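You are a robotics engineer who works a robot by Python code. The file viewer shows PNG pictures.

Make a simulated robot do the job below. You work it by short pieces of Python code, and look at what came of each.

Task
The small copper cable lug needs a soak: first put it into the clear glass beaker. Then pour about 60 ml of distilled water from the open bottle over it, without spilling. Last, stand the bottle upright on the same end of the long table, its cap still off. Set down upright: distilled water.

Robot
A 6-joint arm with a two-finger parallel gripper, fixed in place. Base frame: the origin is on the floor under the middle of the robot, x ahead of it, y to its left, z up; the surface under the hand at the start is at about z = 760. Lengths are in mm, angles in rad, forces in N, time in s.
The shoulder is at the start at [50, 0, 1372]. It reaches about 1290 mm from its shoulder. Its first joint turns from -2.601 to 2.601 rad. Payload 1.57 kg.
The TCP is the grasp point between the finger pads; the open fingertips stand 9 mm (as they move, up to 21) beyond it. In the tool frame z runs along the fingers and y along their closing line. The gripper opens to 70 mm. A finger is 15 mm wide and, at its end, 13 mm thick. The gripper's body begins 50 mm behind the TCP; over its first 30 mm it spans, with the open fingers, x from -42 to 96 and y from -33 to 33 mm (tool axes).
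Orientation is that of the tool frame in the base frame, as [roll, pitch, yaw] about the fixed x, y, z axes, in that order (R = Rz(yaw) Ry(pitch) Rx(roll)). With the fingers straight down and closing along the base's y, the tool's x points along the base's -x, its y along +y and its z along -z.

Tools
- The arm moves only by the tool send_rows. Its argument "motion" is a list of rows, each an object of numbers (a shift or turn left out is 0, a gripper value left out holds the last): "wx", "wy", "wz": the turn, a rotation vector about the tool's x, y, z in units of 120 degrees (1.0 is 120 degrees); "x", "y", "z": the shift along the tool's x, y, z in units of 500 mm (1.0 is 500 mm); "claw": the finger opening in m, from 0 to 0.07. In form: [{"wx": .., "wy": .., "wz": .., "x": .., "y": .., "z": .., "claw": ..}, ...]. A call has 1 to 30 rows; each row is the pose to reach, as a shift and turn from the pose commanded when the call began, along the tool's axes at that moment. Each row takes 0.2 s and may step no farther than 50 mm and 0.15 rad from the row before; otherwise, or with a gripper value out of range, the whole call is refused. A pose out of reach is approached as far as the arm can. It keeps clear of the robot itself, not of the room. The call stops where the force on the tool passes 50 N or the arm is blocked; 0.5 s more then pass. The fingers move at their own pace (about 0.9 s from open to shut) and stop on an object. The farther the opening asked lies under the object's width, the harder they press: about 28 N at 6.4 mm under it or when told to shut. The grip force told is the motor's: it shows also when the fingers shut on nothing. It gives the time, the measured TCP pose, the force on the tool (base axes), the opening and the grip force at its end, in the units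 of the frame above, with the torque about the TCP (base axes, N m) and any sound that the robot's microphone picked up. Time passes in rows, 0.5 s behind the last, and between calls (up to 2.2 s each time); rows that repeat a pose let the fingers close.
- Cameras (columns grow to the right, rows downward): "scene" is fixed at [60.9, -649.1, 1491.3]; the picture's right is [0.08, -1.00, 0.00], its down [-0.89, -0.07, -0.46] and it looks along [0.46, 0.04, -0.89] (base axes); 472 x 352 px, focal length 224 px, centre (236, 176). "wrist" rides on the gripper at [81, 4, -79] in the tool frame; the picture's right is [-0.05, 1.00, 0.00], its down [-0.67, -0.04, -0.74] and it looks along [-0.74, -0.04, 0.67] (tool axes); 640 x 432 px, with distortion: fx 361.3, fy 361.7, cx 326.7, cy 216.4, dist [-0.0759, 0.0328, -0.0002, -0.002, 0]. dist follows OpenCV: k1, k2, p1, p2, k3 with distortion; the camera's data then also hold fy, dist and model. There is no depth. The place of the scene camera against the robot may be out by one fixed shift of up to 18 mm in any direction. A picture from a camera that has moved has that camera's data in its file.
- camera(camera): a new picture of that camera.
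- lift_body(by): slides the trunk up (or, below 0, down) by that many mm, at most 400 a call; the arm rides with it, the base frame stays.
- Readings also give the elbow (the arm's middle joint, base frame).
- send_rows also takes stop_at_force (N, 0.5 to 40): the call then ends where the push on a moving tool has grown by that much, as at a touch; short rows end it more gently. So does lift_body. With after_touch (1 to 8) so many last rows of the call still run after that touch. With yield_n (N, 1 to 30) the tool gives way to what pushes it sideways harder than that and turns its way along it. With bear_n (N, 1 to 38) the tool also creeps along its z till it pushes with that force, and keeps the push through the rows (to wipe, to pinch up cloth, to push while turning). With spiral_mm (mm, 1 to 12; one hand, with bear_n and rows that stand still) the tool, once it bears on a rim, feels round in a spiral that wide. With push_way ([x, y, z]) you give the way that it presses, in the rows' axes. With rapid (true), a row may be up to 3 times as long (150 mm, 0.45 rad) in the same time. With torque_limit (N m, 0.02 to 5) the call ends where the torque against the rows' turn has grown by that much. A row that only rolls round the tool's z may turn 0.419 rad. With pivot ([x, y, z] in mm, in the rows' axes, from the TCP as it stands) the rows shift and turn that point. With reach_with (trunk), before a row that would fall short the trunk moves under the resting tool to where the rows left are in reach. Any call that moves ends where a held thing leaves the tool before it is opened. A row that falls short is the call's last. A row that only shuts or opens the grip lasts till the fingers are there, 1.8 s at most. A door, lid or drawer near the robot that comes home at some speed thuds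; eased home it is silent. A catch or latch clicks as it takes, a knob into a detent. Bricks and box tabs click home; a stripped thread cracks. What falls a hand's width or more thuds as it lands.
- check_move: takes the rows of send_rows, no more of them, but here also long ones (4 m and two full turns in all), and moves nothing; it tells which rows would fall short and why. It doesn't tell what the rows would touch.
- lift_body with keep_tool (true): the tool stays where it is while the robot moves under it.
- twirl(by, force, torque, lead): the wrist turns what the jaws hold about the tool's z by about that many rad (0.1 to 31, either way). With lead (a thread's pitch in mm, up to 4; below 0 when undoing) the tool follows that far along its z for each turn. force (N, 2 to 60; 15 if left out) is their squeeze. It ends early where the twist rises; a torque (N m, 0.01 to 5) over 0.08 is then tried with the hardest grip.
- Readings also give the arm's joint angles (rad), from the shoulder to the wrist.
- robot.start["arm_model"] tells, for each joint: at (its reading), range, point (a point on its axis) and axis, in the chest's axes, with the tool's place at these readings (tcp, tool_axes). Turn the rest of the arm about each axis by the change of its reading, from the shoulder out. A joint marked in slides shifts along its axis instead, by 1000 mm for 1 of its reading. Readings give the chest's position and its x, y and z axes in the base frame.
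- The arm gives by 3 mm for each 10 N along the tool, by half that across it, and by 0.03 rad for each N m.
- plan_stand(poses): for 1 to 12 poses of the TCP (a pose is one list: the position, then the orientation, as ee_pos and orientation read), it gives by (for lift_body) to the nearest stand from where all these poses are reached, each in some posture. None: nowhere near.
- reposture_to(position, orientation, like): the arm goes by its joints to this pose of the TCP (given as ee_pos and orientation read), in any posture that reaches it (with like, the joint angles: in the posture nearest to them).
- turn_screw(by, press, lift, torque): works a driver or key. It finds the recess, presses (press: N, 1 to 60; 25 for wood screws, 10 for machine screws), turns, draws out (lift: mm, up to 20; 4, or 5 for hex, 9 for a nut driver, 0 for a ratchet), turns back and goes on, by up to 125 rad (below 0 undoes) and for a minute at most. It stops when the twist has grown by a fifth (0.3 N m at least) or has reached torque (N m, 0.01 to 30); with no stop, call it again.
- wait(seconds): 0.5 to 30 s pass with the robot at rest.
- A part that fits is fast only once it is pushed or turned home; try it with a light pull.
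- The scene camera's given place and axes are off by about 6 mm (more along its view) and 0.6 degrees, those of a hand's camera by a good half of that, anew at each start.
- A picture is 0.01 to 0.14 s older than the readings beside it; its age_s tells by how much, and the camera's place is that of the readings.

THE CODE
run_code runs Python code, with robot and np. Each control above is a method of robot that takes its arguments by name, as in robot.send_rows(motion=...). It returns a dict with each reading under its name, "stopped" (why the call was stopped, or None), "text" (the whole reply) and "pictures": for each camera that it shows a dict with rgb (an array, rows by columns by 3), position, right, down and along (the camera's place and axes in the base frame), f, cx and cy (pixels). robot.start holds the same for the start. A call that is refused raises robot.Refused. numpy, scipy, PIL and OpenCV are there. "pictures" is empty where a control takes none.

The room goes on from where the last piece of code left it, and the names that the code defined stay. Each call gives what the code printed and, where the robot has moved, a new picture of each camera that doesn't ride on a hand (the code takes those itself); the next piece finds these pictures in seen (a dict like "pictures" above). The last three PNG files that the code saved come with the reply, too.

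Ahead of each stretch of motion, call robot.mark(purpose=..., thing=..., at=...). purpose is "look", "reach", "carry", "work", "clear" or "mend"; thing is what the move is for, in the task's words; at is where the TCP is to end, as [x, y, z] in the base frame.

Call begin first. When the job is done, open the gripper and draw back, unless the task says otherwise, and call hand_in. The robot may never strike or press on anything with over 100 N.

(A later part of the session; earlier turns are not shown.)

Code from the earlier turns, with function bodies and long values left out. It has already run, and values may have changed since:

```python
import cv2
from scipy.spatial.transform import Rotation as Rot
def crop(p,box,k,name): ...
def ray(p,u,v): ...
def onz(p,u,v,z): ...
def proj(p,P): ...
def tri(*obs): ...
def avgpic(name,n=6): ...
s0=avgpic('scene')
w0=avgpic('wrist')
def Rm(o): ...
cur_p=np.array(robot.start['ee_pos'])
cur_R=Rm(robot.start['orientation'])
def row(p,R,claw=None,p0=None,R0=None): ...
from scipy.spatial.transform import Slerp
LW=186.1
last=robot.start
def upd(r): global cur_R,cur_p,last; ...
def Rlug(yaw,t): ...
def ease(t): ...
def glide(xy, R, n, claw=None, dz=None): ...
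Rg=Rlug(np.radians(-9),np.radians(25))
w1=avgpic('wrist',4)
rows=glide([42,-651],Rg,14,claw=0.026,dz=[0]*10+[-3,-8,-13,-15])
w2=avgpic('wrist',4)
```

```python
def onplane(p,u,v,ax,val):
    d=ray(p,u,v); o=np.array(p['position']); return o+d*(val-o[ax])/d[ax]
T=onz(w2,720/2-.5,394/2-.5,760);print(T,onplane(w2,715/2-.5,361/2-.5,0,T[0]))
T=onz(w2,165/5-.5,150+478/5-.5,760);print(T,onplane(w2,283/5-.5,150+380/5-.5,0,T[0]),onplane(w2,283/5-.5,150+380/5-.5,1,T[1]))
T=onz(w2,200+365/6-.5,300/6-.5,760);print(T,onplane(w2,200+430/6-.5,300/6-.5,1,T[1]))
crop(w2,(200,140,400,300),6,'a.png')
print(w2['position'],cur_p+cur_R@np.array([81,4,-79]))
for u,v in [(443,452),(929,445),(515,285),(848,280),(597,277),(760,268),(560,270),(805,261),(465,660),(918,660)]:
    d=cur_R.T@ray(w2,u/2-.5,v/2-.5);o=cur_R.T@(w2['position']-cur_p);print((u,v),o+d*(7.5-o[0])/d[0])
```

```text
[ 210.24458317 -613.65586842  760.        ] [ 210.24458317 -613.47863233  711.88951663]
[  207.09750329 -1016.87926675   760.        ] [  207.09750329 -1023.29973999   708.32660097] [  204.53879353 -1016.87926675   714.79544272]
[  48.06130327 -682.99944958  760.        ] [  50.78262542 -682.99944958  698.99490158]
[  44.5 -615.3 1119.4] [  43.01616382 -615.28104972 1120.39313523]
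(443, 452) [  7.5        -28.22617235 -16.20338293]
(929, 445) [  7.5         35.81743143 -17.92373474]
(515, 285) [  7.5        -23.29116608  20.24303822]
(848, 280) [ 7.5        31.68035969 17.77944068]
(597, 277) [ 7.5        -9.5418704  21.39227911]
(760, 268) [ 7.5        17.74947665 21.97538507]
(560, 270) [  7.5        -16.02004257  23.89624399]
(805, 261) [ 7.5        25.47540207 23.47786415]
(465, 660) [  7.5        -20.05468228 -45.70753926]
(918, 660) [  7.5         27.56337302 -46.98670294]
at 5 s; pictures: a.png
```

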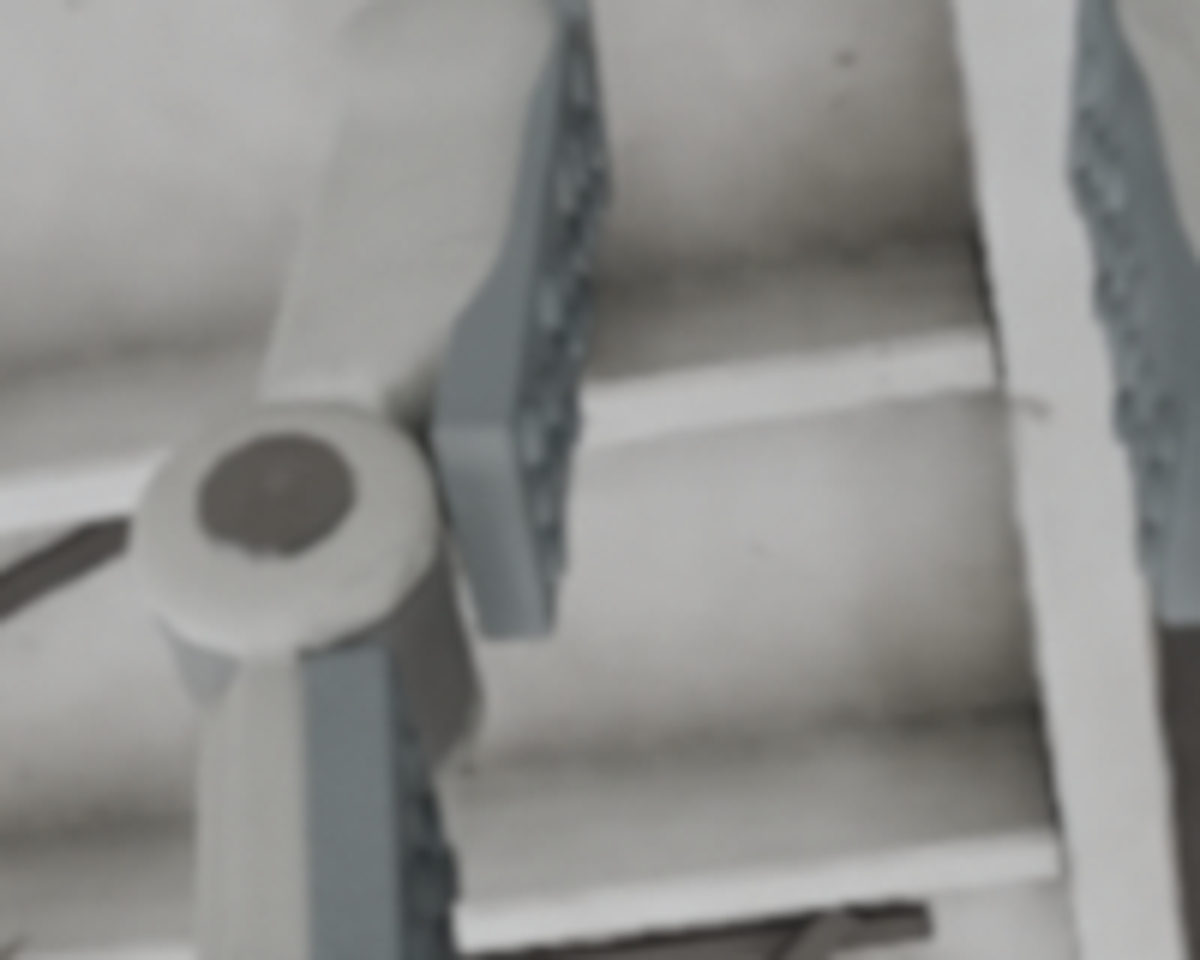

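```python
def Rlug2(yaw,t,lean):
    a=np.array([np.cos(yaw),np.sin(yaw),0])
    return Rot.from_rotvec(-a*lean).as_matrix()@Rlug(yaw,t)
Rg=Rlug2(np.radians(-6),np.radians(20),np.radians(4));print(Rg)
G=np.array([46,-657.5,718]);P=G-16*Rg[:,2];print(P)
rows=glide(P,Rg,4,claw=0.020)
c=robot.check_move(motion=rows)['text'];print(c)
if c.startswith('every'):
    robot.mark(purpose='reach',thing='copper cable lug',at=P.tolist())
    upd(robot.send_rows(motion=rows))
    w3=avgpic('wrist',4)
    upd(robot.lift_body(by=-205))
    w4=avgpic('wrist',4)
    crop(w3,(0,0,640,432),2,'a.png');crop(w4,(0,0,640,432),2,'b.png')
```

```text
[[-0.93205103  0.10427384 -0.34699832]
 [ 0.12195205  0.99209929 -0.02943972]
 [ 0.341187   -0.06975647 -0.93740358]]
[  51.5519732  -657.02896455  732.99845723]
every row is in reach
t: 6.2
ee_pos: [52.2, -657.2, 1017.6]
orientation: [-3.066, -0.345, 3.008]
wrist_force: [0.0, -0.3, 0.4]
moment: [-0.02, 0.03, -0.04]
finger_gap: 19.7
grip_force: 0.0
joint angles: [1.47, 0.0, 0.087, 0.087, -0.353, -1.576, -1.353]
elbow: [103.7, -551.9, 1194.6]
joints allow a turn about the tool's z of: [4.363, -1.571]
trunk travel left (down, up): [-687.0, 283.0]
chest position: [0.9, -0.4, 1192.4]
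chest axes: [[1.0, 0.0, 0.0001], [0.0, 1.0, 0.0], [-0.0001, 0.0, 1.0]]
t: 9.0
ee_pos: [52.1, -657.6, 811.7]
orientation: [-3.066, -0.345, 3.008]
wrist_force: [-0.6, -0.3, 0.8]
moment: [0.01, 0.01, 0.02]
finger_gap: 19.7
grip_force: 0.0
joint angles: [1.47, 0.0, 0.087, 0.087, -0.354, -1.576, -1.351]
elbow: [105.2, -552.3, 986.6]
trunk travel left (down, up): [-482.0, 488.0]
chest position: [0.1, 0.2, 986.6]
chest axes: [[1.0, 0.0, 0.0001], [0.0, 1.0, 0.0], [-0.0001, 0.0, 1.0]]
at 9 s; pictures: scene, a.png, b.png
```

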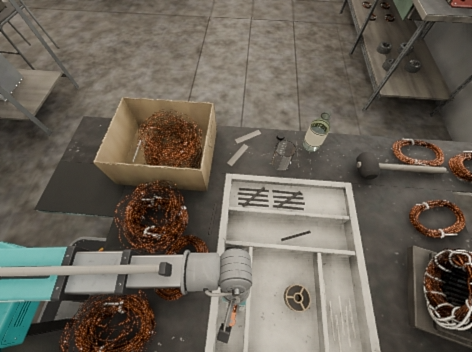

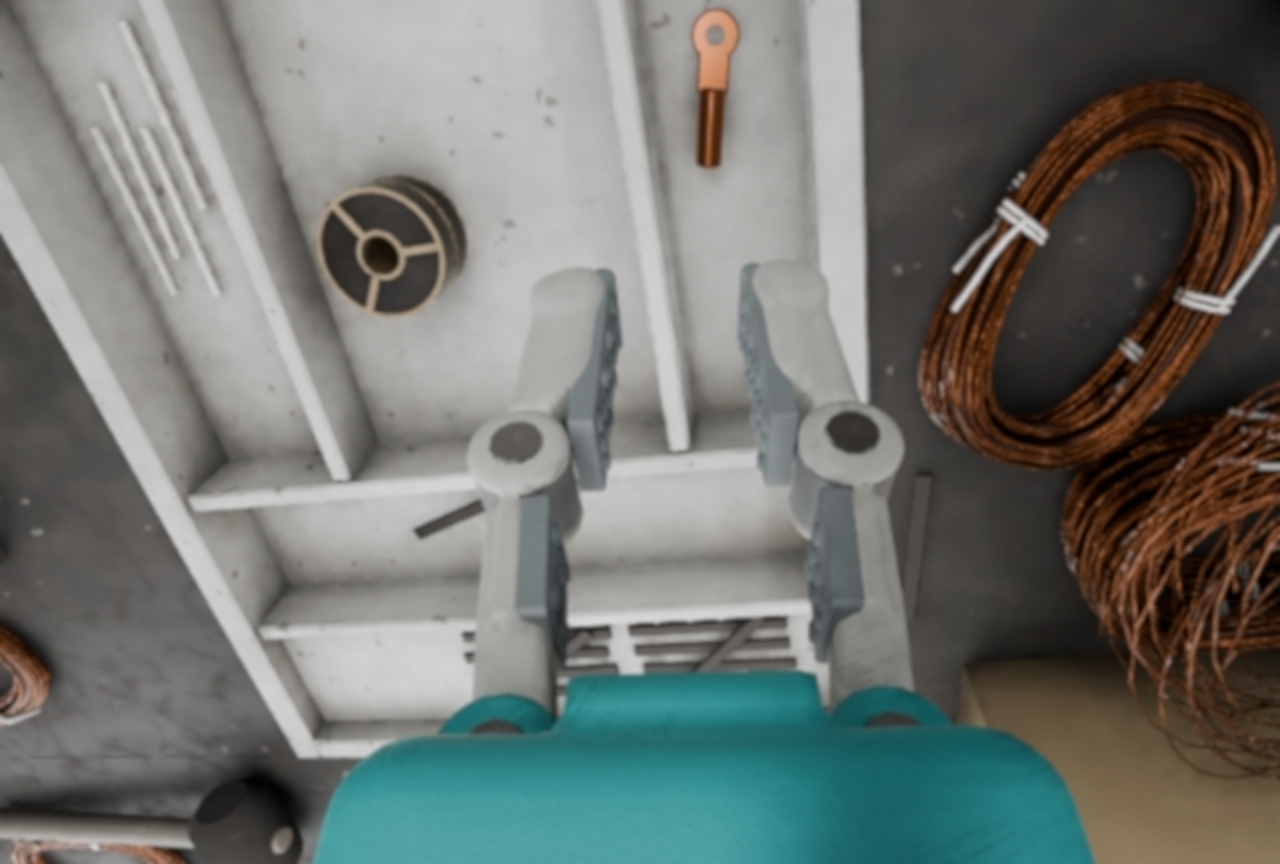

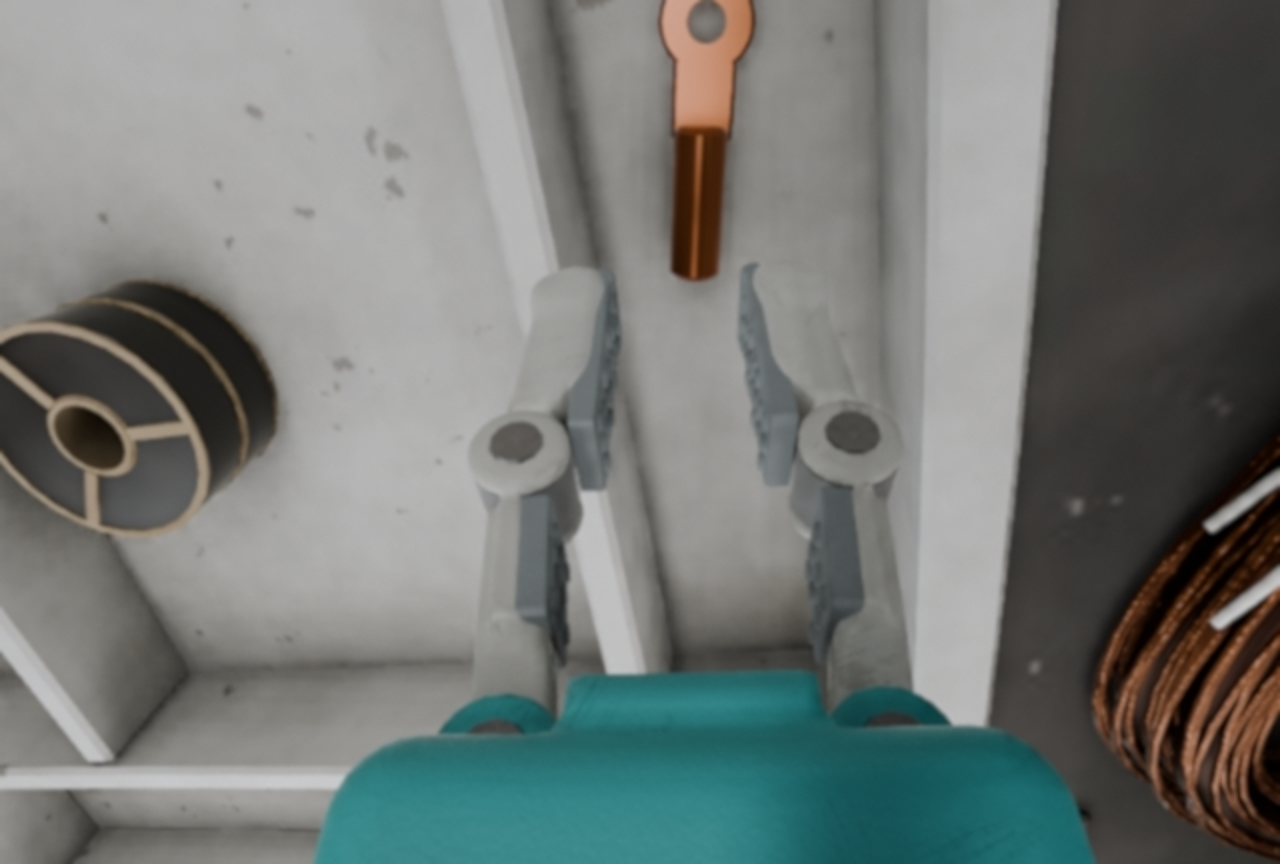

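```python
from scipy.optimize import least_squares
W=[w0,w1,w2,w3,w4]
def blob(p,u,v,r=20):
    g=p['rgb'].astype(float).mean(2);u=int(u/2);v=int(v/2)
    sub=g[v-r:v+r+1,u-r:u+r+1];c=sub[r,r];th=(c+np.percentile(sub,80))/2
    n,l=cv2.connectedComponents((sub<th).astype(np.uint8));m=l==l[r,r];yy,xx=np.nonzero(m)
    return (xx.mean()+u-r,yy.mean()+v-r)
pins=[(0,69.6,blob(w0,291,525),blob(w0,1092,503)),(2,25.7,blob(w2,492,444),blob(w2,878,434)),(4,19.7,blob(w4,516,441),blob(w4,853,432))];print(pins)
pts=dict(A={2:(351,34),3:(477,80),4:(254,111)},B={2:(373,82),3:(498,133),4:(304,212)},C={2:(424,68),3:(548,121),4:(394,187)},
D={2:(391,180),3:(509,223),4:(343,364)},E={2:(424,47),3:(551,101),4:(395,151)},J={2:(229,460),3:(342,480),4:(99,762)},
hole={3:(715,35),4:(706,20)},bend={2:(592,108),3:(708,167),4:(695,279)},bst={2:(590,26),3:(712,89),4:(701,127)},t1={2:(786,200),3:(897,269),4:(1075,506)},t2={2:(804,196),3:(915,267),4:(1116,500)},
t3={3:(885,369),4:(1035,667)},f1={3:(776,43),4:(828,36)},rod={2:(322,520),3:(417,534)},
tc={0:(538,107.5),1:(500,256)},s1={0:(549.5,167.5),1:(519,323)},s2={0:(545.5,288.5),1:(520,451)},k1={0:(454,26),1:(385,156),2:(722,650)},k2={1:(341,37),2:(709,587)},k3={0:(297,38),1:(178,170),2:(570,668)})
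def CR(p): 
    M=np.stack([p['right'],p['down'],p['along']],1);U,_,V=np.linalg.svd(M);return U@V
def corr(p,c):
    M=CR(p);M2=M@Rot.from_rotvec(c[:3]).as_matrix();q=dict(p);q['position']=p['position']+M@c[3:6];q['right'],q['down'],q['along']=M2.T;return q
tp=[([323.6,-496.1,1185.0],[np.pi,0,3.141]),([323.3,-496.1,1005.5],[np.pi,0,3.141]),([90.2,-624.6,1017.9],[3.135,-0.36,3.019]),([52.2,-657.2,1017.6],[-3.066,-0.345,3.008]),([52.1,-657.6,811.7],[-3.066,-0.345,3.008])]
mp=np.array([Rm(o).T@(W[i]['position']-p) for i,(p,o) in enumerate(tp)]);print(mp)
MR=Rot.from_matrix([Rm(o).T@CR(W[i]) for i,(p,o) in enumerate(tp)]).mean().as_matrix()
wt=dict(w0);wt['position']=mp.mean(0);wt['right'],wt['down'],wt['along']=MR.T
def BA():
    names=list(pts)
    X0=np.concatenate([tri(*[(W[i],u/2-.5,v/2-.5) for i,(u,v) in pts[n].items()])[0] for n in names])
    nv=len(W)
    def res(x):
        c=x[:6];pv=x[6:6+6*nv].reshape(nv,6);f=x[6+6*nv:11+6*nv];X=x[11+6*nv:].reshape(-1,3)
        r=[c[:3]/0.006,c[3:]/3.5,(pv[:,:3]/0.001).ravel(),(pv[:,3:]/0.4).ravel()]
        Q=[corr(corr(W[i],c),pv[i]) for i in range(nv)]
        for n,Xi in zip(names,X):
            for i,(u,v) in pts[n].items(): r.append((proj(Q[i],Xi)[0]-[u/2-.5,v/2-.5])/0.5)
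        q=corr(wt,c)
        for k,(i,g,a,b) in enumerate(pins):
            r.append((proj(q,[f[0],-(g/2+f[1]),f[2+k]])[0]-a)/0.5);r.append((proj(q,[f[0],(g/2+f[1]),f[2+k]])[0]-b)/0.5)
        r.append([(f[0]-8)/1.0])
        return np.concatenate(r)
    sol=least_squares(res,np.r_[np.zeros(6+6*nv),8,12,-26,-15,-15,X0],loss='soft_l1',x_scale='jac')
    x=sol.x;print('cal',x[:6].round(4),'fing',x[6+6*nv:11+6*nv].round(1),'rms',np.sqrt(np.mean(sol.fun**2)))
    print('sd',np.sqrt(np.diag(np.linalg.inv(sol.jac.T@sol.jac)))[:6].round(4))
    XX=dict(zip(names,x[11+6*nv:].reshape(-1,3)))
    for n in names: print(n,XX[n].round(1))
    return x[:6],XX
cal,XX=BA()
print(corr(wt,cal)['position'])
```

```text
[(0, 69.6, (np.float64(145.18934911242604), np.float64(262.20907297830377)), (np.float64(545.7411971830986), np.float64(251.7957746478873))), (2, 25.7, (np.float64(245.65588914549653), np.float64(222.0646651270208)), (np.float64(438.32798165137615), np.float64(216.2018348623853))), (4, 19.7, (np.float64(257.86322869955154), np.float64(220.652466367713)), (np.float64(426.0733752620545), np.float64(215.88050314465409)))]
[[ 80.10265287   4.45252766 -80.        ]
 [ 79.40146769   2.45294287 -77.4       ]
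 [ 79.2696801    4.15993846 -78.58907512]
 [ 80.20333869   3.39834098 -79.40960737]
 [ 79.79308136   4.6176589  -80.82203532]]
cal [-2.5000e-03  6.3000e-03 -5.6000e-03 -4.2933e+00  2.9838e+00  4.5611e+00] fing [  8.3  10.8 -31.8 -20.3 -20. ] rms 0.8692598992958339
sd [2.7000e-03 3.7000e-03 1.3000e-03 3.7380e-01 3.4025e+00 3.0160e+00]
A [   5.3 -775.4  708.9]
B [  33.  -769.4  711.9]
C [  30.9 -742.5  707.2]
D [  81.4 -776.5  708.5]
E [  21.5 -738.9  707.7]
J [ 212.  -906.3  756.3]
hole [   3.1 -649.5  716.3]
bend [  64.2 -659.7  722.2]
bst [  27.3 -653.8  712.9]
t1 [ 117.4 -572.8  764.2]
t2 [ 116.7 -563.7  764.4]
t3 [ 168.8 -577.6  765.9]
f1 [  10.7 -619.1  700.3]
rod [ 283.7 -893.5  717.6]
tc [ 464.4 -588.   762.6]
s1 [ 510.3 -586.6  761.9]
s2 [ 618.  -605.5  765.5]
k1 [ 413.7 -638.2  746.5]
k2 [ 357.9 -640.5  745.6]
k3 [ 414.6 -746.7  746. ]
[ 74.59762837  -0.75272377 -78.42293437]
at 9 s; pictures: none, as the robot has not moved
```

```python
def fuse(p,pos,o):
    q=dict(p);q['position']=(p['position']+np.array(pos)+Rm(o)@wt['position'])/2;return q
W=[fuse(p,*t) for p,t in zip([w0,w1,w2,w3,w4],tp)]
def BA(show=True):
    names=list(pts)
    X0=np.concatenate([tri(*[(W[i],u/2-.5,v/2-.5) for i,(u,v) in pts[n].items()])[0] for n in names])
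    nv=len(W)
    def res(x):
        c=x[:6];pv=x[6:6+6*nv].reshape(nv,6);f=x[6+6*nv:11+6*nv];X=x[11+6*nv:].reshape(-1,3)
        r=[c[:3]/0.006,c[3:]/3.5,(pv[:,:3]/0.001).ravel(),(pv[:,3:]/0.5).ravel()]
        Q=[corr(corr(W[i],c),pv[i]) for i in range(nv)]
        for n,Xi in zip(names,X):
            for i,(u,v) in pts[n].items(): r.append((proj(Q[i],Xi)[0]-[u/2-.5,v/2-.5])/0.5)
        q=corr(wt,c)
        for k,(i,g,a,b) in enumerate(pins):
            r.append((proj(q,[f[0],-(g/2+f[1]),f[2+k]])[0]-a)/0.8);r.append((proj(q,[f[0],(g/2+f[1]),f[2+k]])[0]-b)/0.8)
        for (u,v,z) in [(405,322,8.5),(975,305,8.5),(585,268,20.3),(780,261,20.3)]:
            r.append([(onplane(q,u/2-.5,v/2-.5,0,6.5)[2]-z)/1.5])
        r.append([(f[0]-8)/1.0])
        return np.concatenate(r)
    sol=least_squares(res,np.r_[np.zeros(6+6*nv),8,12,-26,-15,-15,X0],loss='soft_l1',x_scale='jac')
    x=sol.x;print('cal',x[:6].round(4),'fing',x[6+6*nv:11+6*nv].round(1),'rms',np.sqrt(np.mean(sol.fun**2)))
    print('sd',np.sqrt(np.diag(np.linalg.inv(sol.jac.T@sol.jac)))[:6].round(4))
    XX=dict(zip(names,x[11+6*nv:].reshape(-1,3)))
    if show:
        for n in names: print(n,XX[n].round(1))
    pv=x[6:6+6*nv].reshape(nv,6)
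    return x[:6],XX,[corr(corr(W[i],x[:6]),pv[i]) for i in range(nv)]
cal,XX,Q=BA()
qt=corr(wt,cal);print(qt['position'])
crop(w4,(200,0,480,280),4,'a.png')
q=Q[4]
for z in (710,715,720): print('barrel',onz(q,672/2-.5,272/2-.5,z),onz(q,718/2-.5,274/2-.5,z),onz(q,676/2-.5,135/2-.5,z),onz(q,726/2-.5,135/2-.5,z))
for u,v in [(490,0),(548,255),(632,640)]: print('div top',onz(q,u/2-.5,v/2-.5,757))
for u,v in [(553,30),(596,255),(668,640),(878,30),(885,300)]: print('floor edge',onz(q,u/2-.5,v/2-.5,709))
for u,v in [(929,30),(920,500)]: print('wall top',onz(q,u/2-.5,v/2-.5,762))
for u,v in [(468,455),(904,445)]: print(onplane(qt,u/2-.5,v/2-.5,0,7))
```

```text
cal [-2.3000e-03  5.9000e-03 -5.7000e-03 -4.2625e+00  1.6470e+00  5.5535e+00] fing [  8.4  10.8 -30.1 -18.5 -18.2] rms 0.8473408226200857
sd [3.1000e-03 3.7000e-03 1.6000e-03 3.8550e-01 7.8170e-01 1.8898e+00]
A [   4.3 -776.   706.2]
B [  32.1 -770.1  709. ]
C [  30.1 -743.1  704.4]
D [  80.7 -777.2  705.6]
E [  20.6 -739.5  705. ]
J [ 211.9 -907.7  753.4]
hole [   2.2 -649.8  715.9]
bend [  63.5 -660.1  719.2]
bst [  26.4 -654.1  709.9]
t1 [ 116.9 -572.8  761.3]
t2 [ 116.2 -563.7  761.5]
t3 [ 168.4 -577.7  763.2]
f1 [   9.8 -619.2  696.6]
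rod [ 283.9 -894.9  714.5]
tc [ 464.3 -588.   761.1]
s1 [ 509.9 -586.4  760.9]
s2 [ 616.9 -605.2  765.1]
k1 [ 413.8 -638.5  744.2]
k2 [ 357.7 -640.7  743.5]
k3 [ 414.6 -747.2  744. ]
[ 74.74921033  -0.71452847 -76.76506777]
barrel [  63.38444713 -666.95724232  710.        ] [  65.52366169 -654.17658103  710.        ] [  27.43583079 -660.85858318  710.        ] [  29.1819318  -648.01586431  710.        ]
barrel [  62.02623483 -666.44212803  715.        ] [  64.11192436 -653.98125013  715.        ] [  26.97708452 -660.49606271  715.        ] [  28.67949655 -647.97467997  715.        ]
barrel [  60.66802253 -665.92701373  720.        ] [  62.70018703 -653.78591923  720.        ] [  26.51833825 -660.13354223  720.        ] [  28.17706129 -647.93349562  720.        ]
div top [  -5.89486846 -688.93875803  757.        ]
div top [  43.52426004 -688.30393728  757.        ]
div top [ 155.71694264 -688.27433646  757.        ]
floor edge [  -1.5338347  -688.01209991  709.        ]
floor edge [  56.12107153 -687.75950273  709.        ]
floor edge [ 202.66301336 -687.73241697  709.        ]
floor edge [   9.9572075  -608.77241597  709.        ]
floor edge [  78.78296288 -608.06839328  709.        ]
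wall top [  10.91096553 -609.7542664   762.        ]
wall top [ 111.17440715 -609.95433893  762.        ]
[  7.         -27.02777105 -18.90353297]
[  7.          26.97367808 -19.28639136]
at 9 s; pictures: a.png
```

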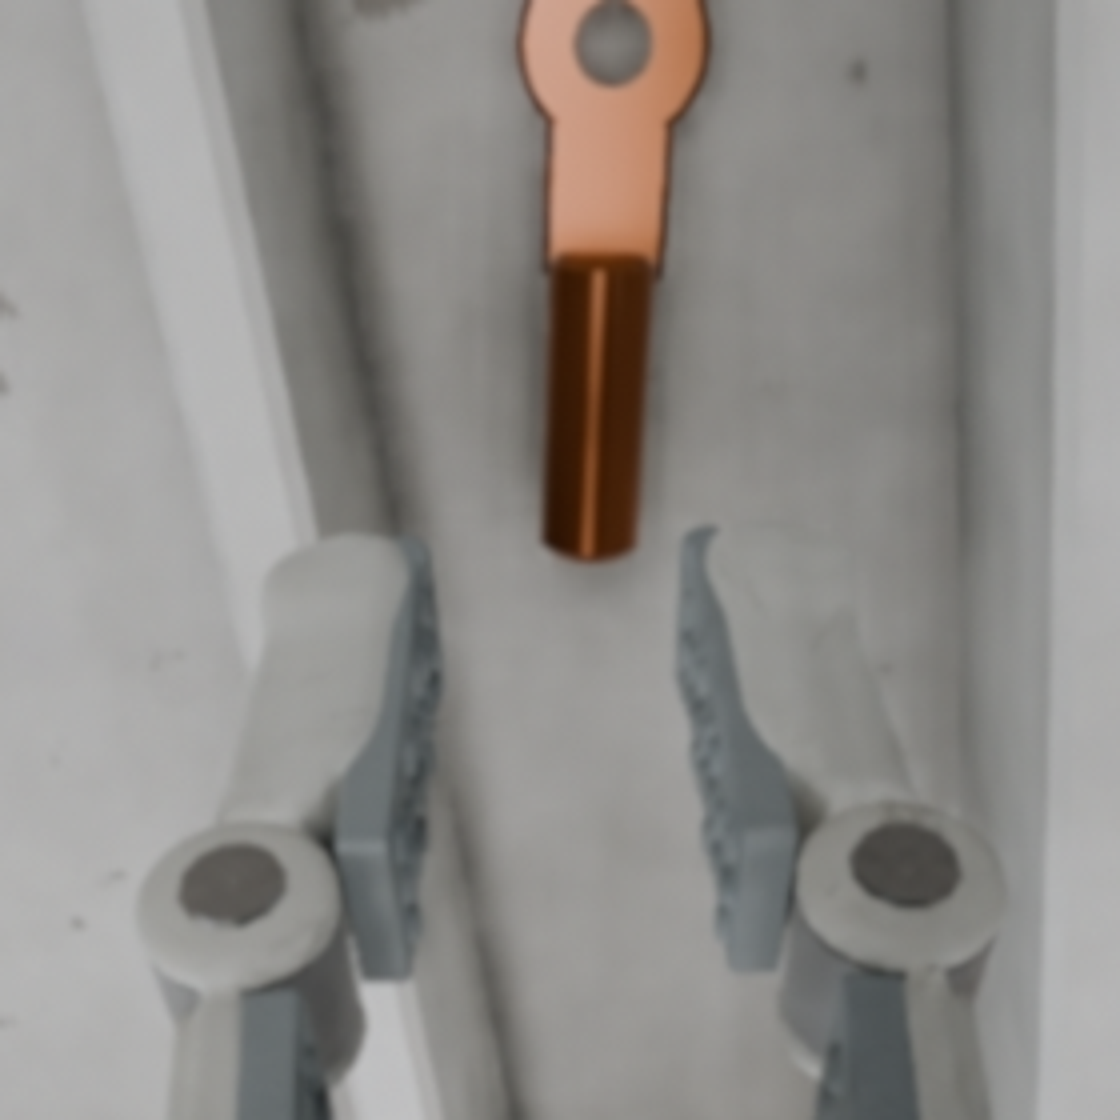

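```python
robot.mark(purpose='reach',thing='copper cable lug',at=[52,-657.5,730])
upd(robot.lift_body(by=-81.5,stop_at_force=3))
w5=avgpic('wrist',4);crop(w5,(0,0,640,432),2,'a.png')
```

```text
t: 14.5
ee_pos: [51.2, -658.3, 732.0]
orientation: [-3.066, -0.345, 3.008]
wrist_force: [-1.0, 0.7, 0.1]
moment: [-0.01, -0.01, 0.0]
finger_gap: 19.7
grip_force: 0.0
joint angles: [1.47, 0.0, 0.087, 0.087, -0.354, -1.576, -1.351]
elbow: [106.7, -554.5, 904.0]
trunk travel left (down, up): [-400.0, 570.0]
chest position: [0.9, 0.6, 904.4]
chest axes: [[1.0, 0.0, 0.0001], [0.0, 1.0, 0.0], [-0.0001, 0.0, 1.0]]
at 15 s; pictures: scene, a.png
```

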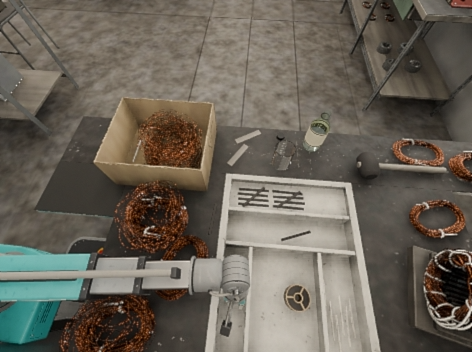

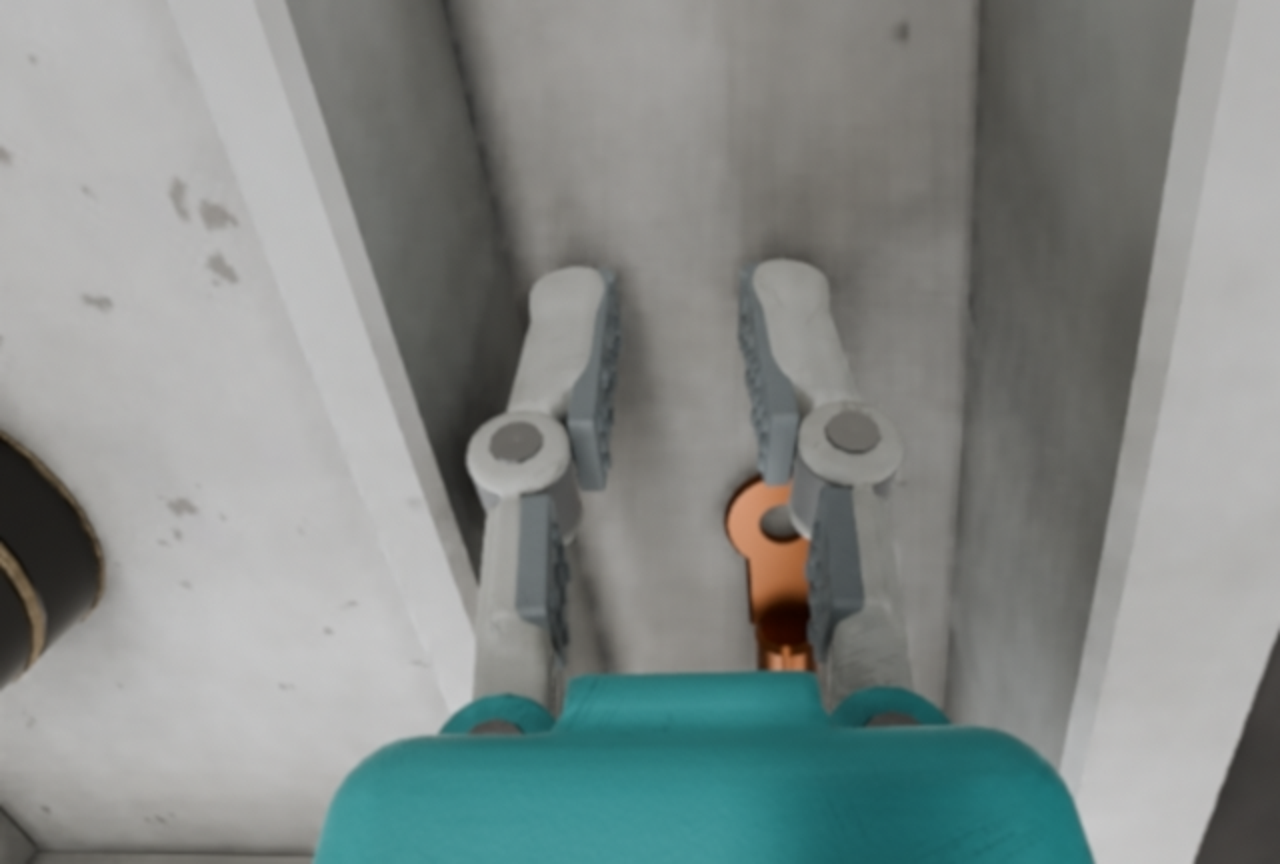

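```python
print(last['stopped'])
w5b=avgpic('wrist',4)
print(np.abs(w5b['rgb'].astype(float)-w5['rgb'])[230:340,350:420].mean())
tp.append((last['ee_pos'],last['orientation']));W.append(fuse(w5,*tp[-1]))
pts['A'][5]=(3,154);pts['B'][5]=(97,302);pts['C'][5]=(222,267);pts['D'][5]=(182,506);pts['E'][5]=(217,214);pts['f1'][5]=(902,32)
cal,XX,Q=BA();qt=corr(wt,cal);print(qt['position']);q=Q[5]
for u,v,z in [(781,521,711),(727,520,710),(775,473,709),(750,560,710),(753,620,710),(761,665,714),(813,665,714)]: print((u,v),onz(q,u/2-.5,v/2-.5,z))
s1=avgpic('scene',4)
crop(w5b,(330,210,470,350),7,'a.png');crop(s1,(190,220,290,352),8,'b.png')
```

```text
None
0.4993939393939394
cal [-1.8000e-03  5.0000e-03 -5.7000e-03 -4.1762e+00  1.7188e+00  5.5046e+00] fing [  8.4  10.8 -30.1 -18.6 -18.3] rms 0.7843009044502463
sd [2.5000e-03 3.1000e-03 1.6000e-03 3.2960e-01 7.3640e-01 1.8758e+00]
A [   4.4 -776.9  705.1]
B [  32.3 -771.2  707.4]
C [  29.7 -742.7  706.2]
D [  80.3 -777.2  706.2]
E [  20.3 -739.2  706.5]
J [ 211.6 -907.8  753.7]
hole [   2.1 -649.9  715.2]
bend [  63.3 -660.2  719.7]
bst [  26.2 -654.2  710.8]
t1 [ 116.7 -573.   761.5]
t2 [ 116.  -563.9  761.7]
t3 [ 168.3 -577.9  763.2]
f1 [   9.5 -620.   702. ]
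rod [ 282.9 -894.5  715.6]
tc [ 464.  -588.2  761.1]
s1 [ 509.7 -586.7  760.8]
s2 [ 616.7 -605.6  764.9]
k1 [ 413.6 -638.8  744. ]
k2 [ 357.5 -641.   743.3]
k3 [ 414.3 -747.5  744. ]
[ 74.73312269  -0.62890794 -76.85115497]
(781, 521) [  91.96332712 -644.84367746  711.        ]
(727, 520) [  91.47225217 -655.44401191  710.        ]
(775, 473) [  82.05136529 -645.23953679  709.        ]
(750, 560) [ 101.86184319 -651.72447268  710.        ]
(753, 620) [ 118.279245   -652.40897903  710.        ]
(761, 665) [ 127.78250754 -651.51921403  714.        ]
(813, 665) [ 128.57454237 -640.30422685  714.        ]
at 15 s; pictures: a.png, b.png
```

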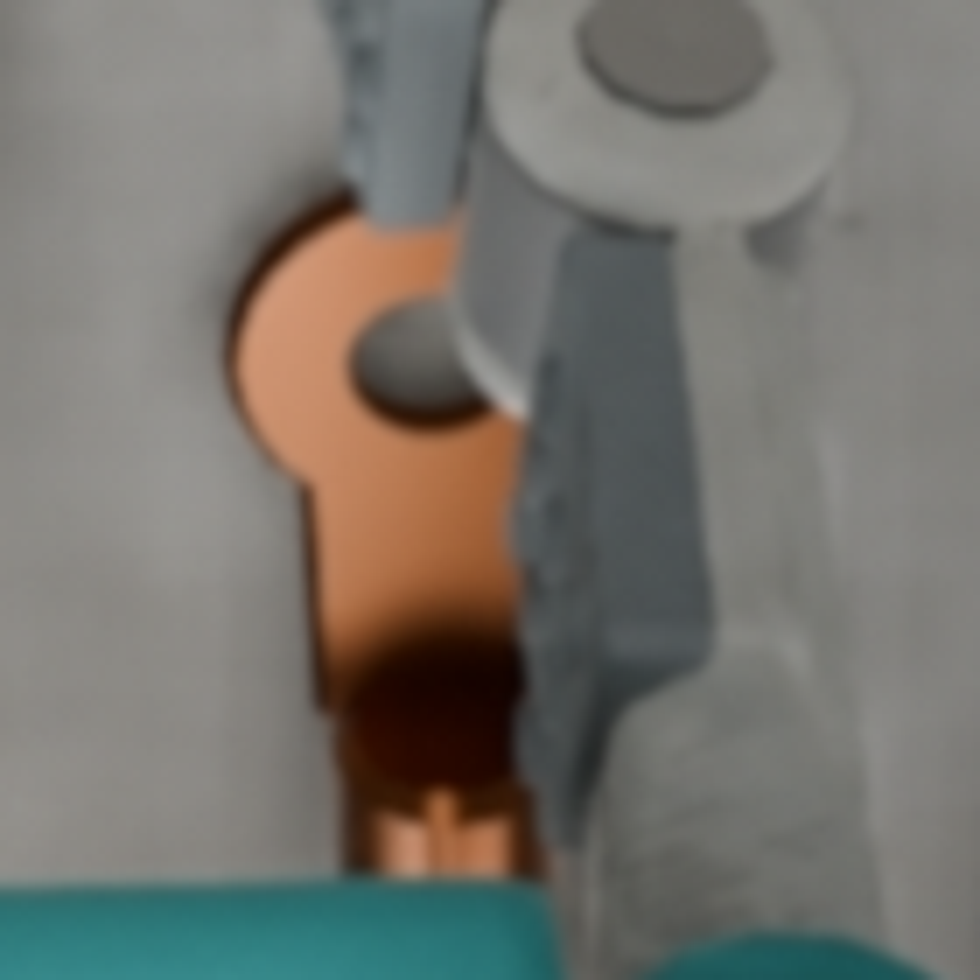

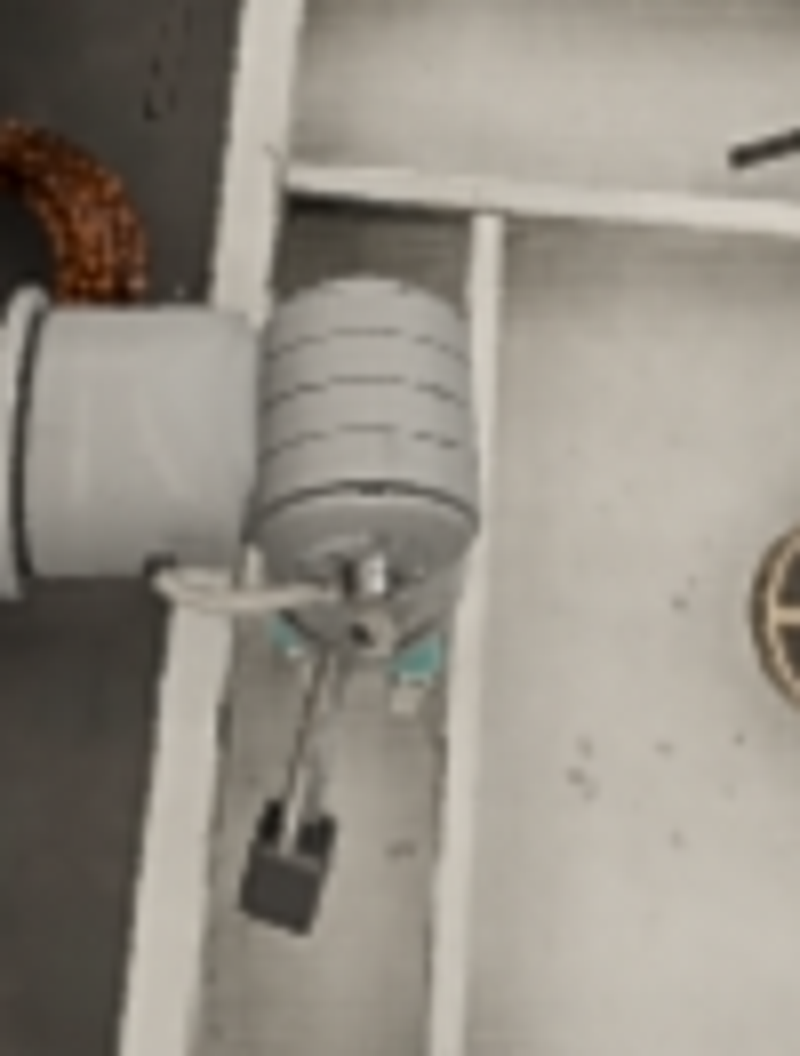

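```python
Rg=Rlug2(np.radians(-2),np.radians(20),0)
G=np.array([140,-646.3,714]);P=G-16*Rg[:,2];print(P)
robot.mark(purpose='mend',thing='copper cable lug',at=P.tolist())
upd(robot.lift_body(by=32))
rows=glide(P,Rg,5,claw=0.027)
c=robot.check_move(motion=rows)['text'];print(c)
if c.startswith('every'):
    upd(robot.send_rows(motion=rows))
    w6=avgpic('wrist',4);crop(w6,(0,0,640,432),2,'a.png')
```

```text
[ 145.4689887  -646.49098129  729.03508193]
t: 15.4
ee_pos: [52.2, -657.7, 763.2]
orientation: [-3.065, -0.346, 3.009]
wrist_force: [-0.2, -0.1, 0.9]
moment: [0.04, 0.03, 0.0]
finger_gap: 19.7
grip_force: 0.1
joint angles: [1.47, 0.0, 0.087, 0.087, -0.354, -1.576, -1.351]
elbow: [103.6, -551.7, 938.8]
trunk travel left (down, up): [-432.0, 538.0]
chest position: [-0.4, -0.6, 938.9]
chest axes: [[1.0, 0.0, 0.0001], [0.0, 1.0, 0.0], [-0.0001, 0.0, 1.0]]
every row is in reach
t: 16.7
ee_pos: [144.7, -647.8, 762.4]
orientation: [-3.139, -0.356, 3.1]
wrist_force: [0.8, -0.6, 0.7]
moment: [0.01, -0.02, 0.01]
finger_gap: 26.7
grip_force: 0.0
joint angles: [1.33, 0.0, 0.094, 0.094, -0.344, -1.665, -1.306]
elbow: [184.3, -552.6, 935.4]
joints allow a turn about the tool's z of: [4.189, -1.571]
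trunk travel left (down, up): [-432.0, 538.0]
chest position: [-0.9, 1.0, 937.6]
chest axes: [[1.0, 0.0, 0.0], [0.0, 1.0, 0.0], [0.0, 0.0, 1.0]]
at 17 s; pictures: scene, a.png
```

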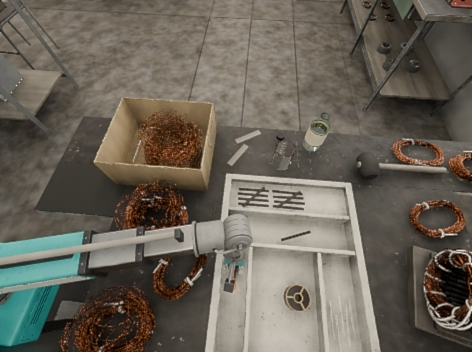

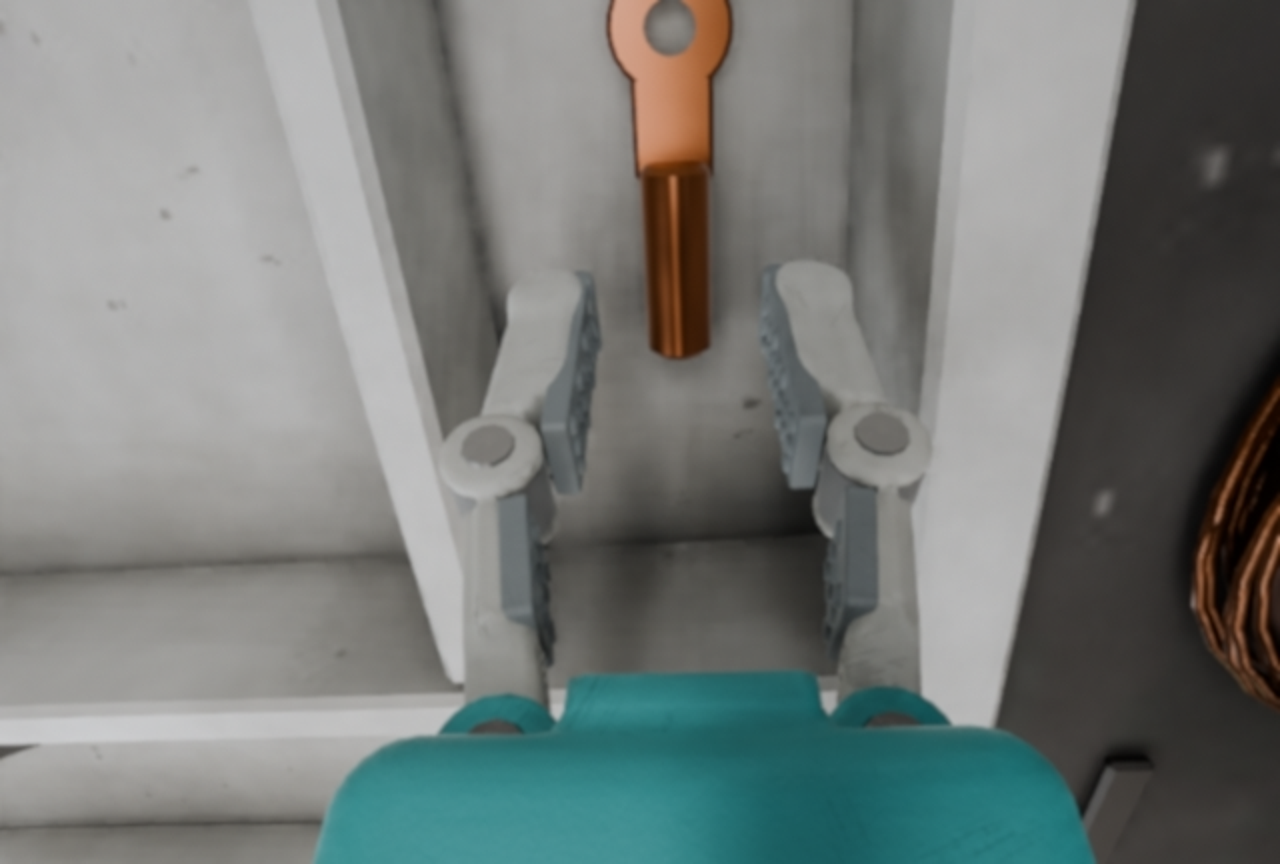

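```python
tp.append((last['ee_pos'],last['orientation']));W.append(fuse(w6,*tp[-1]))
pts['t1'][6]=(1214,166);pts['t3'][6]=(1103,503)
pts['g1']={5:(328,631),6:(165,214),4:(439,461)};pts['g2']={5:(349,604),6:(190,171)};pts['g3']={5:(285,686),6:(116,305)}
pts['hole2']={5:(783,521),6:(669,26)}
cal,XX,Q=BA();qt=corr(wt,cal);print(qt['position']);q=Q[6]
for z in (710,715): print('barrel',onz(q,650/2-.5,347/2-.5,z),onz(q,709/2-.5,345/2-.5,z),onz(q,642/2-.5,180/2-.5,z),onz(q,708/2-.5,180/2-.5,z))
print(cur_p+16*cur_R[:,2])
```

```text
cal [-3.2000e-03  3.1000e-03 -5.6000e-03 -3.9578e+00  1.3782e+00  6.2263e+00] fing [  8.1  10.8 -29.5 -18.  -17.7] rms 0.7780873686765714
sd [2.6000e-03 2.6000e-03 1.5000e-03 2.7940e-01 7.1720e-01 1.7203e+00]
A [   4.7 -777.8  703.8]
B [  32.8 -772.1  706.1]
C [  30.2 -743.6  704.7]
D [  80.9 -778.1  705.1]
E [  20.8 -740.1  704.9]
J [ 212.2 -908.9  753.2]
hole [   2.6 -650.4  716. ]
bend [  63.9 -660.8  718.2]
bst [  26.8 -654.8  709.1]
t1 [ 117.6 -573.4  760.1]
t2 [ 116.7 -564.3  760.4]
t3 [ 170.  -578.4  761.1]
f1 [  10.  -620.9  704. ]
rod [ 284.  -896.1  714.7]
tc [ 464.9 -589.1  760.5]
s1 [ 510.6 -587.6  760.4]
s2 [ 617.5 -606.6  764.9]
k1 [ 414.4 -639.6  743.5]
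k2 [ 358.3 -641.8  742.7]
k3 [ 414.9 -748.3  743.7]
g1 [ 119.2 -756.   705.9]
g2 [ 111.2 -747.2  705.7]
g3 [ 138.  -776.4  705.6]
hole2 [  94.2 -644.7  707.7]
[ 74.41217121  -0.42726005 -76.11570113]
barrel [ 156.80599202 -653.88617859  710.        ] [ 157.32890554 -640.87366222  710.        ] [ 121.28535327 -652.2999629   710.        ] [ 122.33675867 -639.18107245  710.        ]
barrel [ 154.90685638 -653.57677933  715.        ] [ 155.41232951 -640.99826073  715.        ] [ 120.57091378 -652.04346763  715.        ] [ 121.58725235 -639.36212277  715.        ]
[ 139.12667124 -647.60957502  747.40327553]
at 17 s; pictures: none, as the robot has not moved
```

```python
robot.mark(purpose='reach',thing='copper cable lug',at=[145,-647.5,728.5])
upd(robot.lift_body(by=-34,stop_at_force=3))
w7=avgpic('wrist',2);crop(w7,(0,0,640,432),2,'a.png')
sub=w7['rgb'][135:160,325:355].astype(float);frac=((sub[...,0]-sub[...,2])>25).mean();print('copper between pads',frac)
if frac>0.6:
    upd(robot.send_rows(motion=[dict(claw=0.005)]))
    w8=avgpic('wrist',2);crop(w8,(0,0,640,432),2,'b.png')
```

```text
t: 19.4
ee_pos: [143.7, -646.2, 727.8]
orientation: [-3.139, -0.354, 3.1]
wrist_force: [0.7, 0.9, 0.7]
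moment: [0.04, -0.01, -0.02]
finger_gap: 26.7
grip_force: 0.1
joint angles: [1.33, 0.0, 0.094, 0.094, -0.344, -1.665, -1.306]
elbow: [185.7, -550.3, 902.9]
the upper arm leant on something, up to 6 N
trunk travel left (down, up): [-398.0, 572.0]
chest position: [-0.6, -0.7, 903.5]
chest axes: [[1.0, 0.0, 0.0001], [0.0, 1.0, 0.0], [-0.0001, 0.0, 1.0]]
copper between pads 1.0
t: 20.1
ee_pos: [143.7, -646.2, 727.9]
orientation: [-3.139, -0.354, 3.1]
wrist_force: [-0.3, 0.5, -0.4]
mean force: [-0.06, -0.1, 0.16]
moment: [0.0, 0.0, -0.01]
finger_gap: 14.0
grip_force: 21.6
joint angles: [1.332, 0.0, 0.094, 0.094, -0.342, -1.665, -1.306]
elbow: [185.7, -550.3, 902.9]
joints allow a turn about the tool's z of: [4.189, -1.571]
trunk travel left (down, up): [-398.0, 572.0]
chest position: [-0.5, -0.7, 903.6]
chest axes: [[1.0, 0.0, 0.0], [0.0, 1.0, 0.0], [0.0, 0.0, 1.0]]
at 20 s; pictures: scene, a.png, b.png
```

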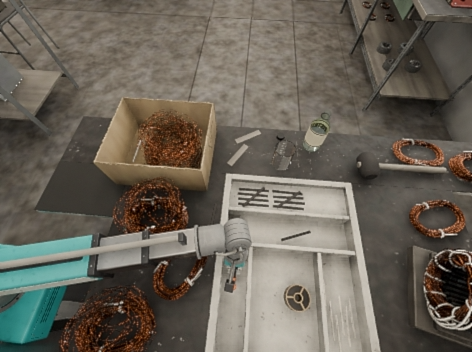

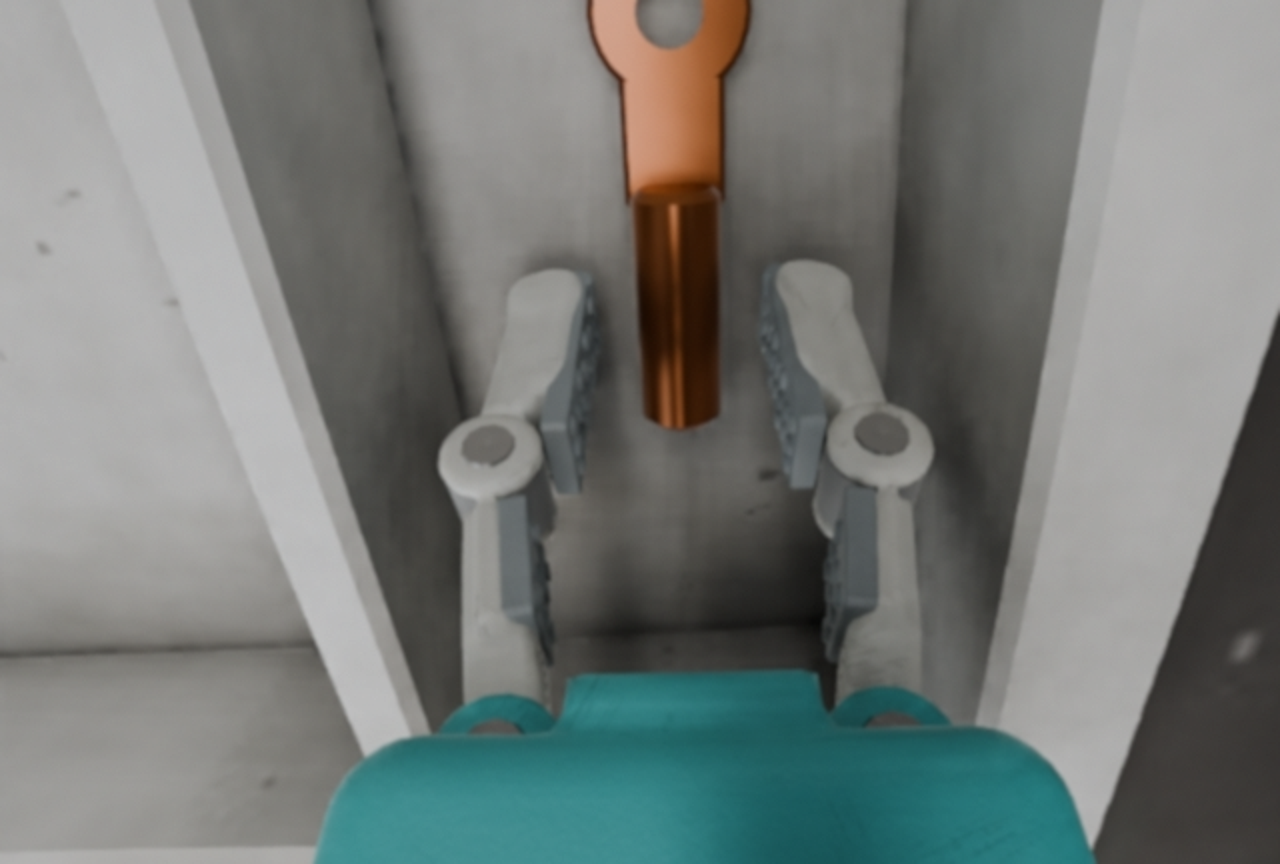

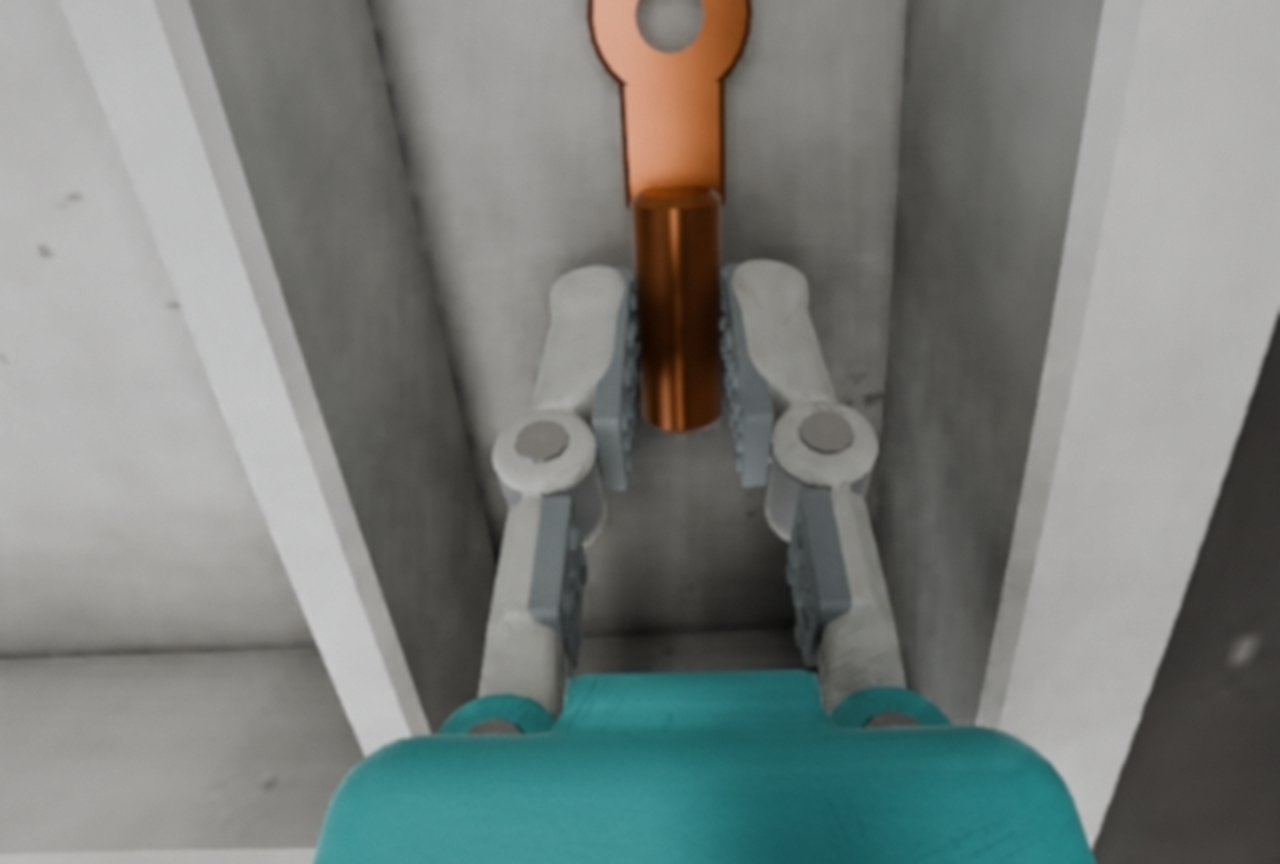

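```python
tp.append((last['ee_pos'],last['orientation']));W.append(fuse(w8,*tp[-1]))
robot.mark(purpose='carry',thing='copper cable lug',at=[530,-791,845])
upd(robot.lift_body(by=180))
rows=glide([370,-695],Rlug(0,np.radians(-10)),10)
c=robot.check_move(motion=rows)['text'];print(c)
if c.startswith('every') and last['finger_gap']>10:
    upd(robot.send_rows(motion=rows))
    w9=avgpic('wrist',8);crop(w9,(0,0,640,432),2,'a.png')
    tp.append((last['ee_pos'],last['orientation']));W.append(fuse(w9,*tp[-1]))
    s2=avgpic('scene',6);crop(s2,(0,0,472,352),3,'b.png')
```

```text
t: 22.7
ee_pos: [143.4, -646.7, 908.2]
orientation: [3.141, -0.352, 3.101]
wrist_force: [-0.4, 0.1, -1.1]
moment: [0.02, 0.02, -0.02]
finger_gap: 14.0
grip_force: 21.7
joint angles: [1.332, 0.0, 0.094, 0.094, -0.34, -1.667, -1.306]
elbow: [186.4, -554.0, 1083.3]
trunk travel left (down, up): [-578.0, 392.0]
chest position: [-0.5, -0.3, 1083.1]
chest axes: [[1.0, 0.0, 0.0001], [0.0, 1.0, 0.0001], [-0.0001, -0.0001, 1.0]]
every row is in reach
t: 25.0
ee_pos: [371.5, -695.2, 899.7]
orientation: [3.14, 0.173, 3.14]
wrist_force: [-0.1, 0.6, 0.0]
moment: [0.01, -0.03, -0.01]
finger_gap: 14.0
grip_force: 21.5
joint angles: [1.176, 0.0, 0.136, 0.136, 0.161, -1.506, -1.182]
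elbow: [300.8, -602.9, 1087.4]
joints allow a turn about the tool's z of: [4.189, -1.745]
trunk travel left (down, up): [-578.0, 392.0]
chest position: [-0.4, -0.2, 1082.9]
chest axes: [[1.0, 0.0, 0.0], [0.0, 1.0, 0.0], [0.0, 0.0, 1.0]]
at 25 s; pictures: scene, a.png, b.png
```

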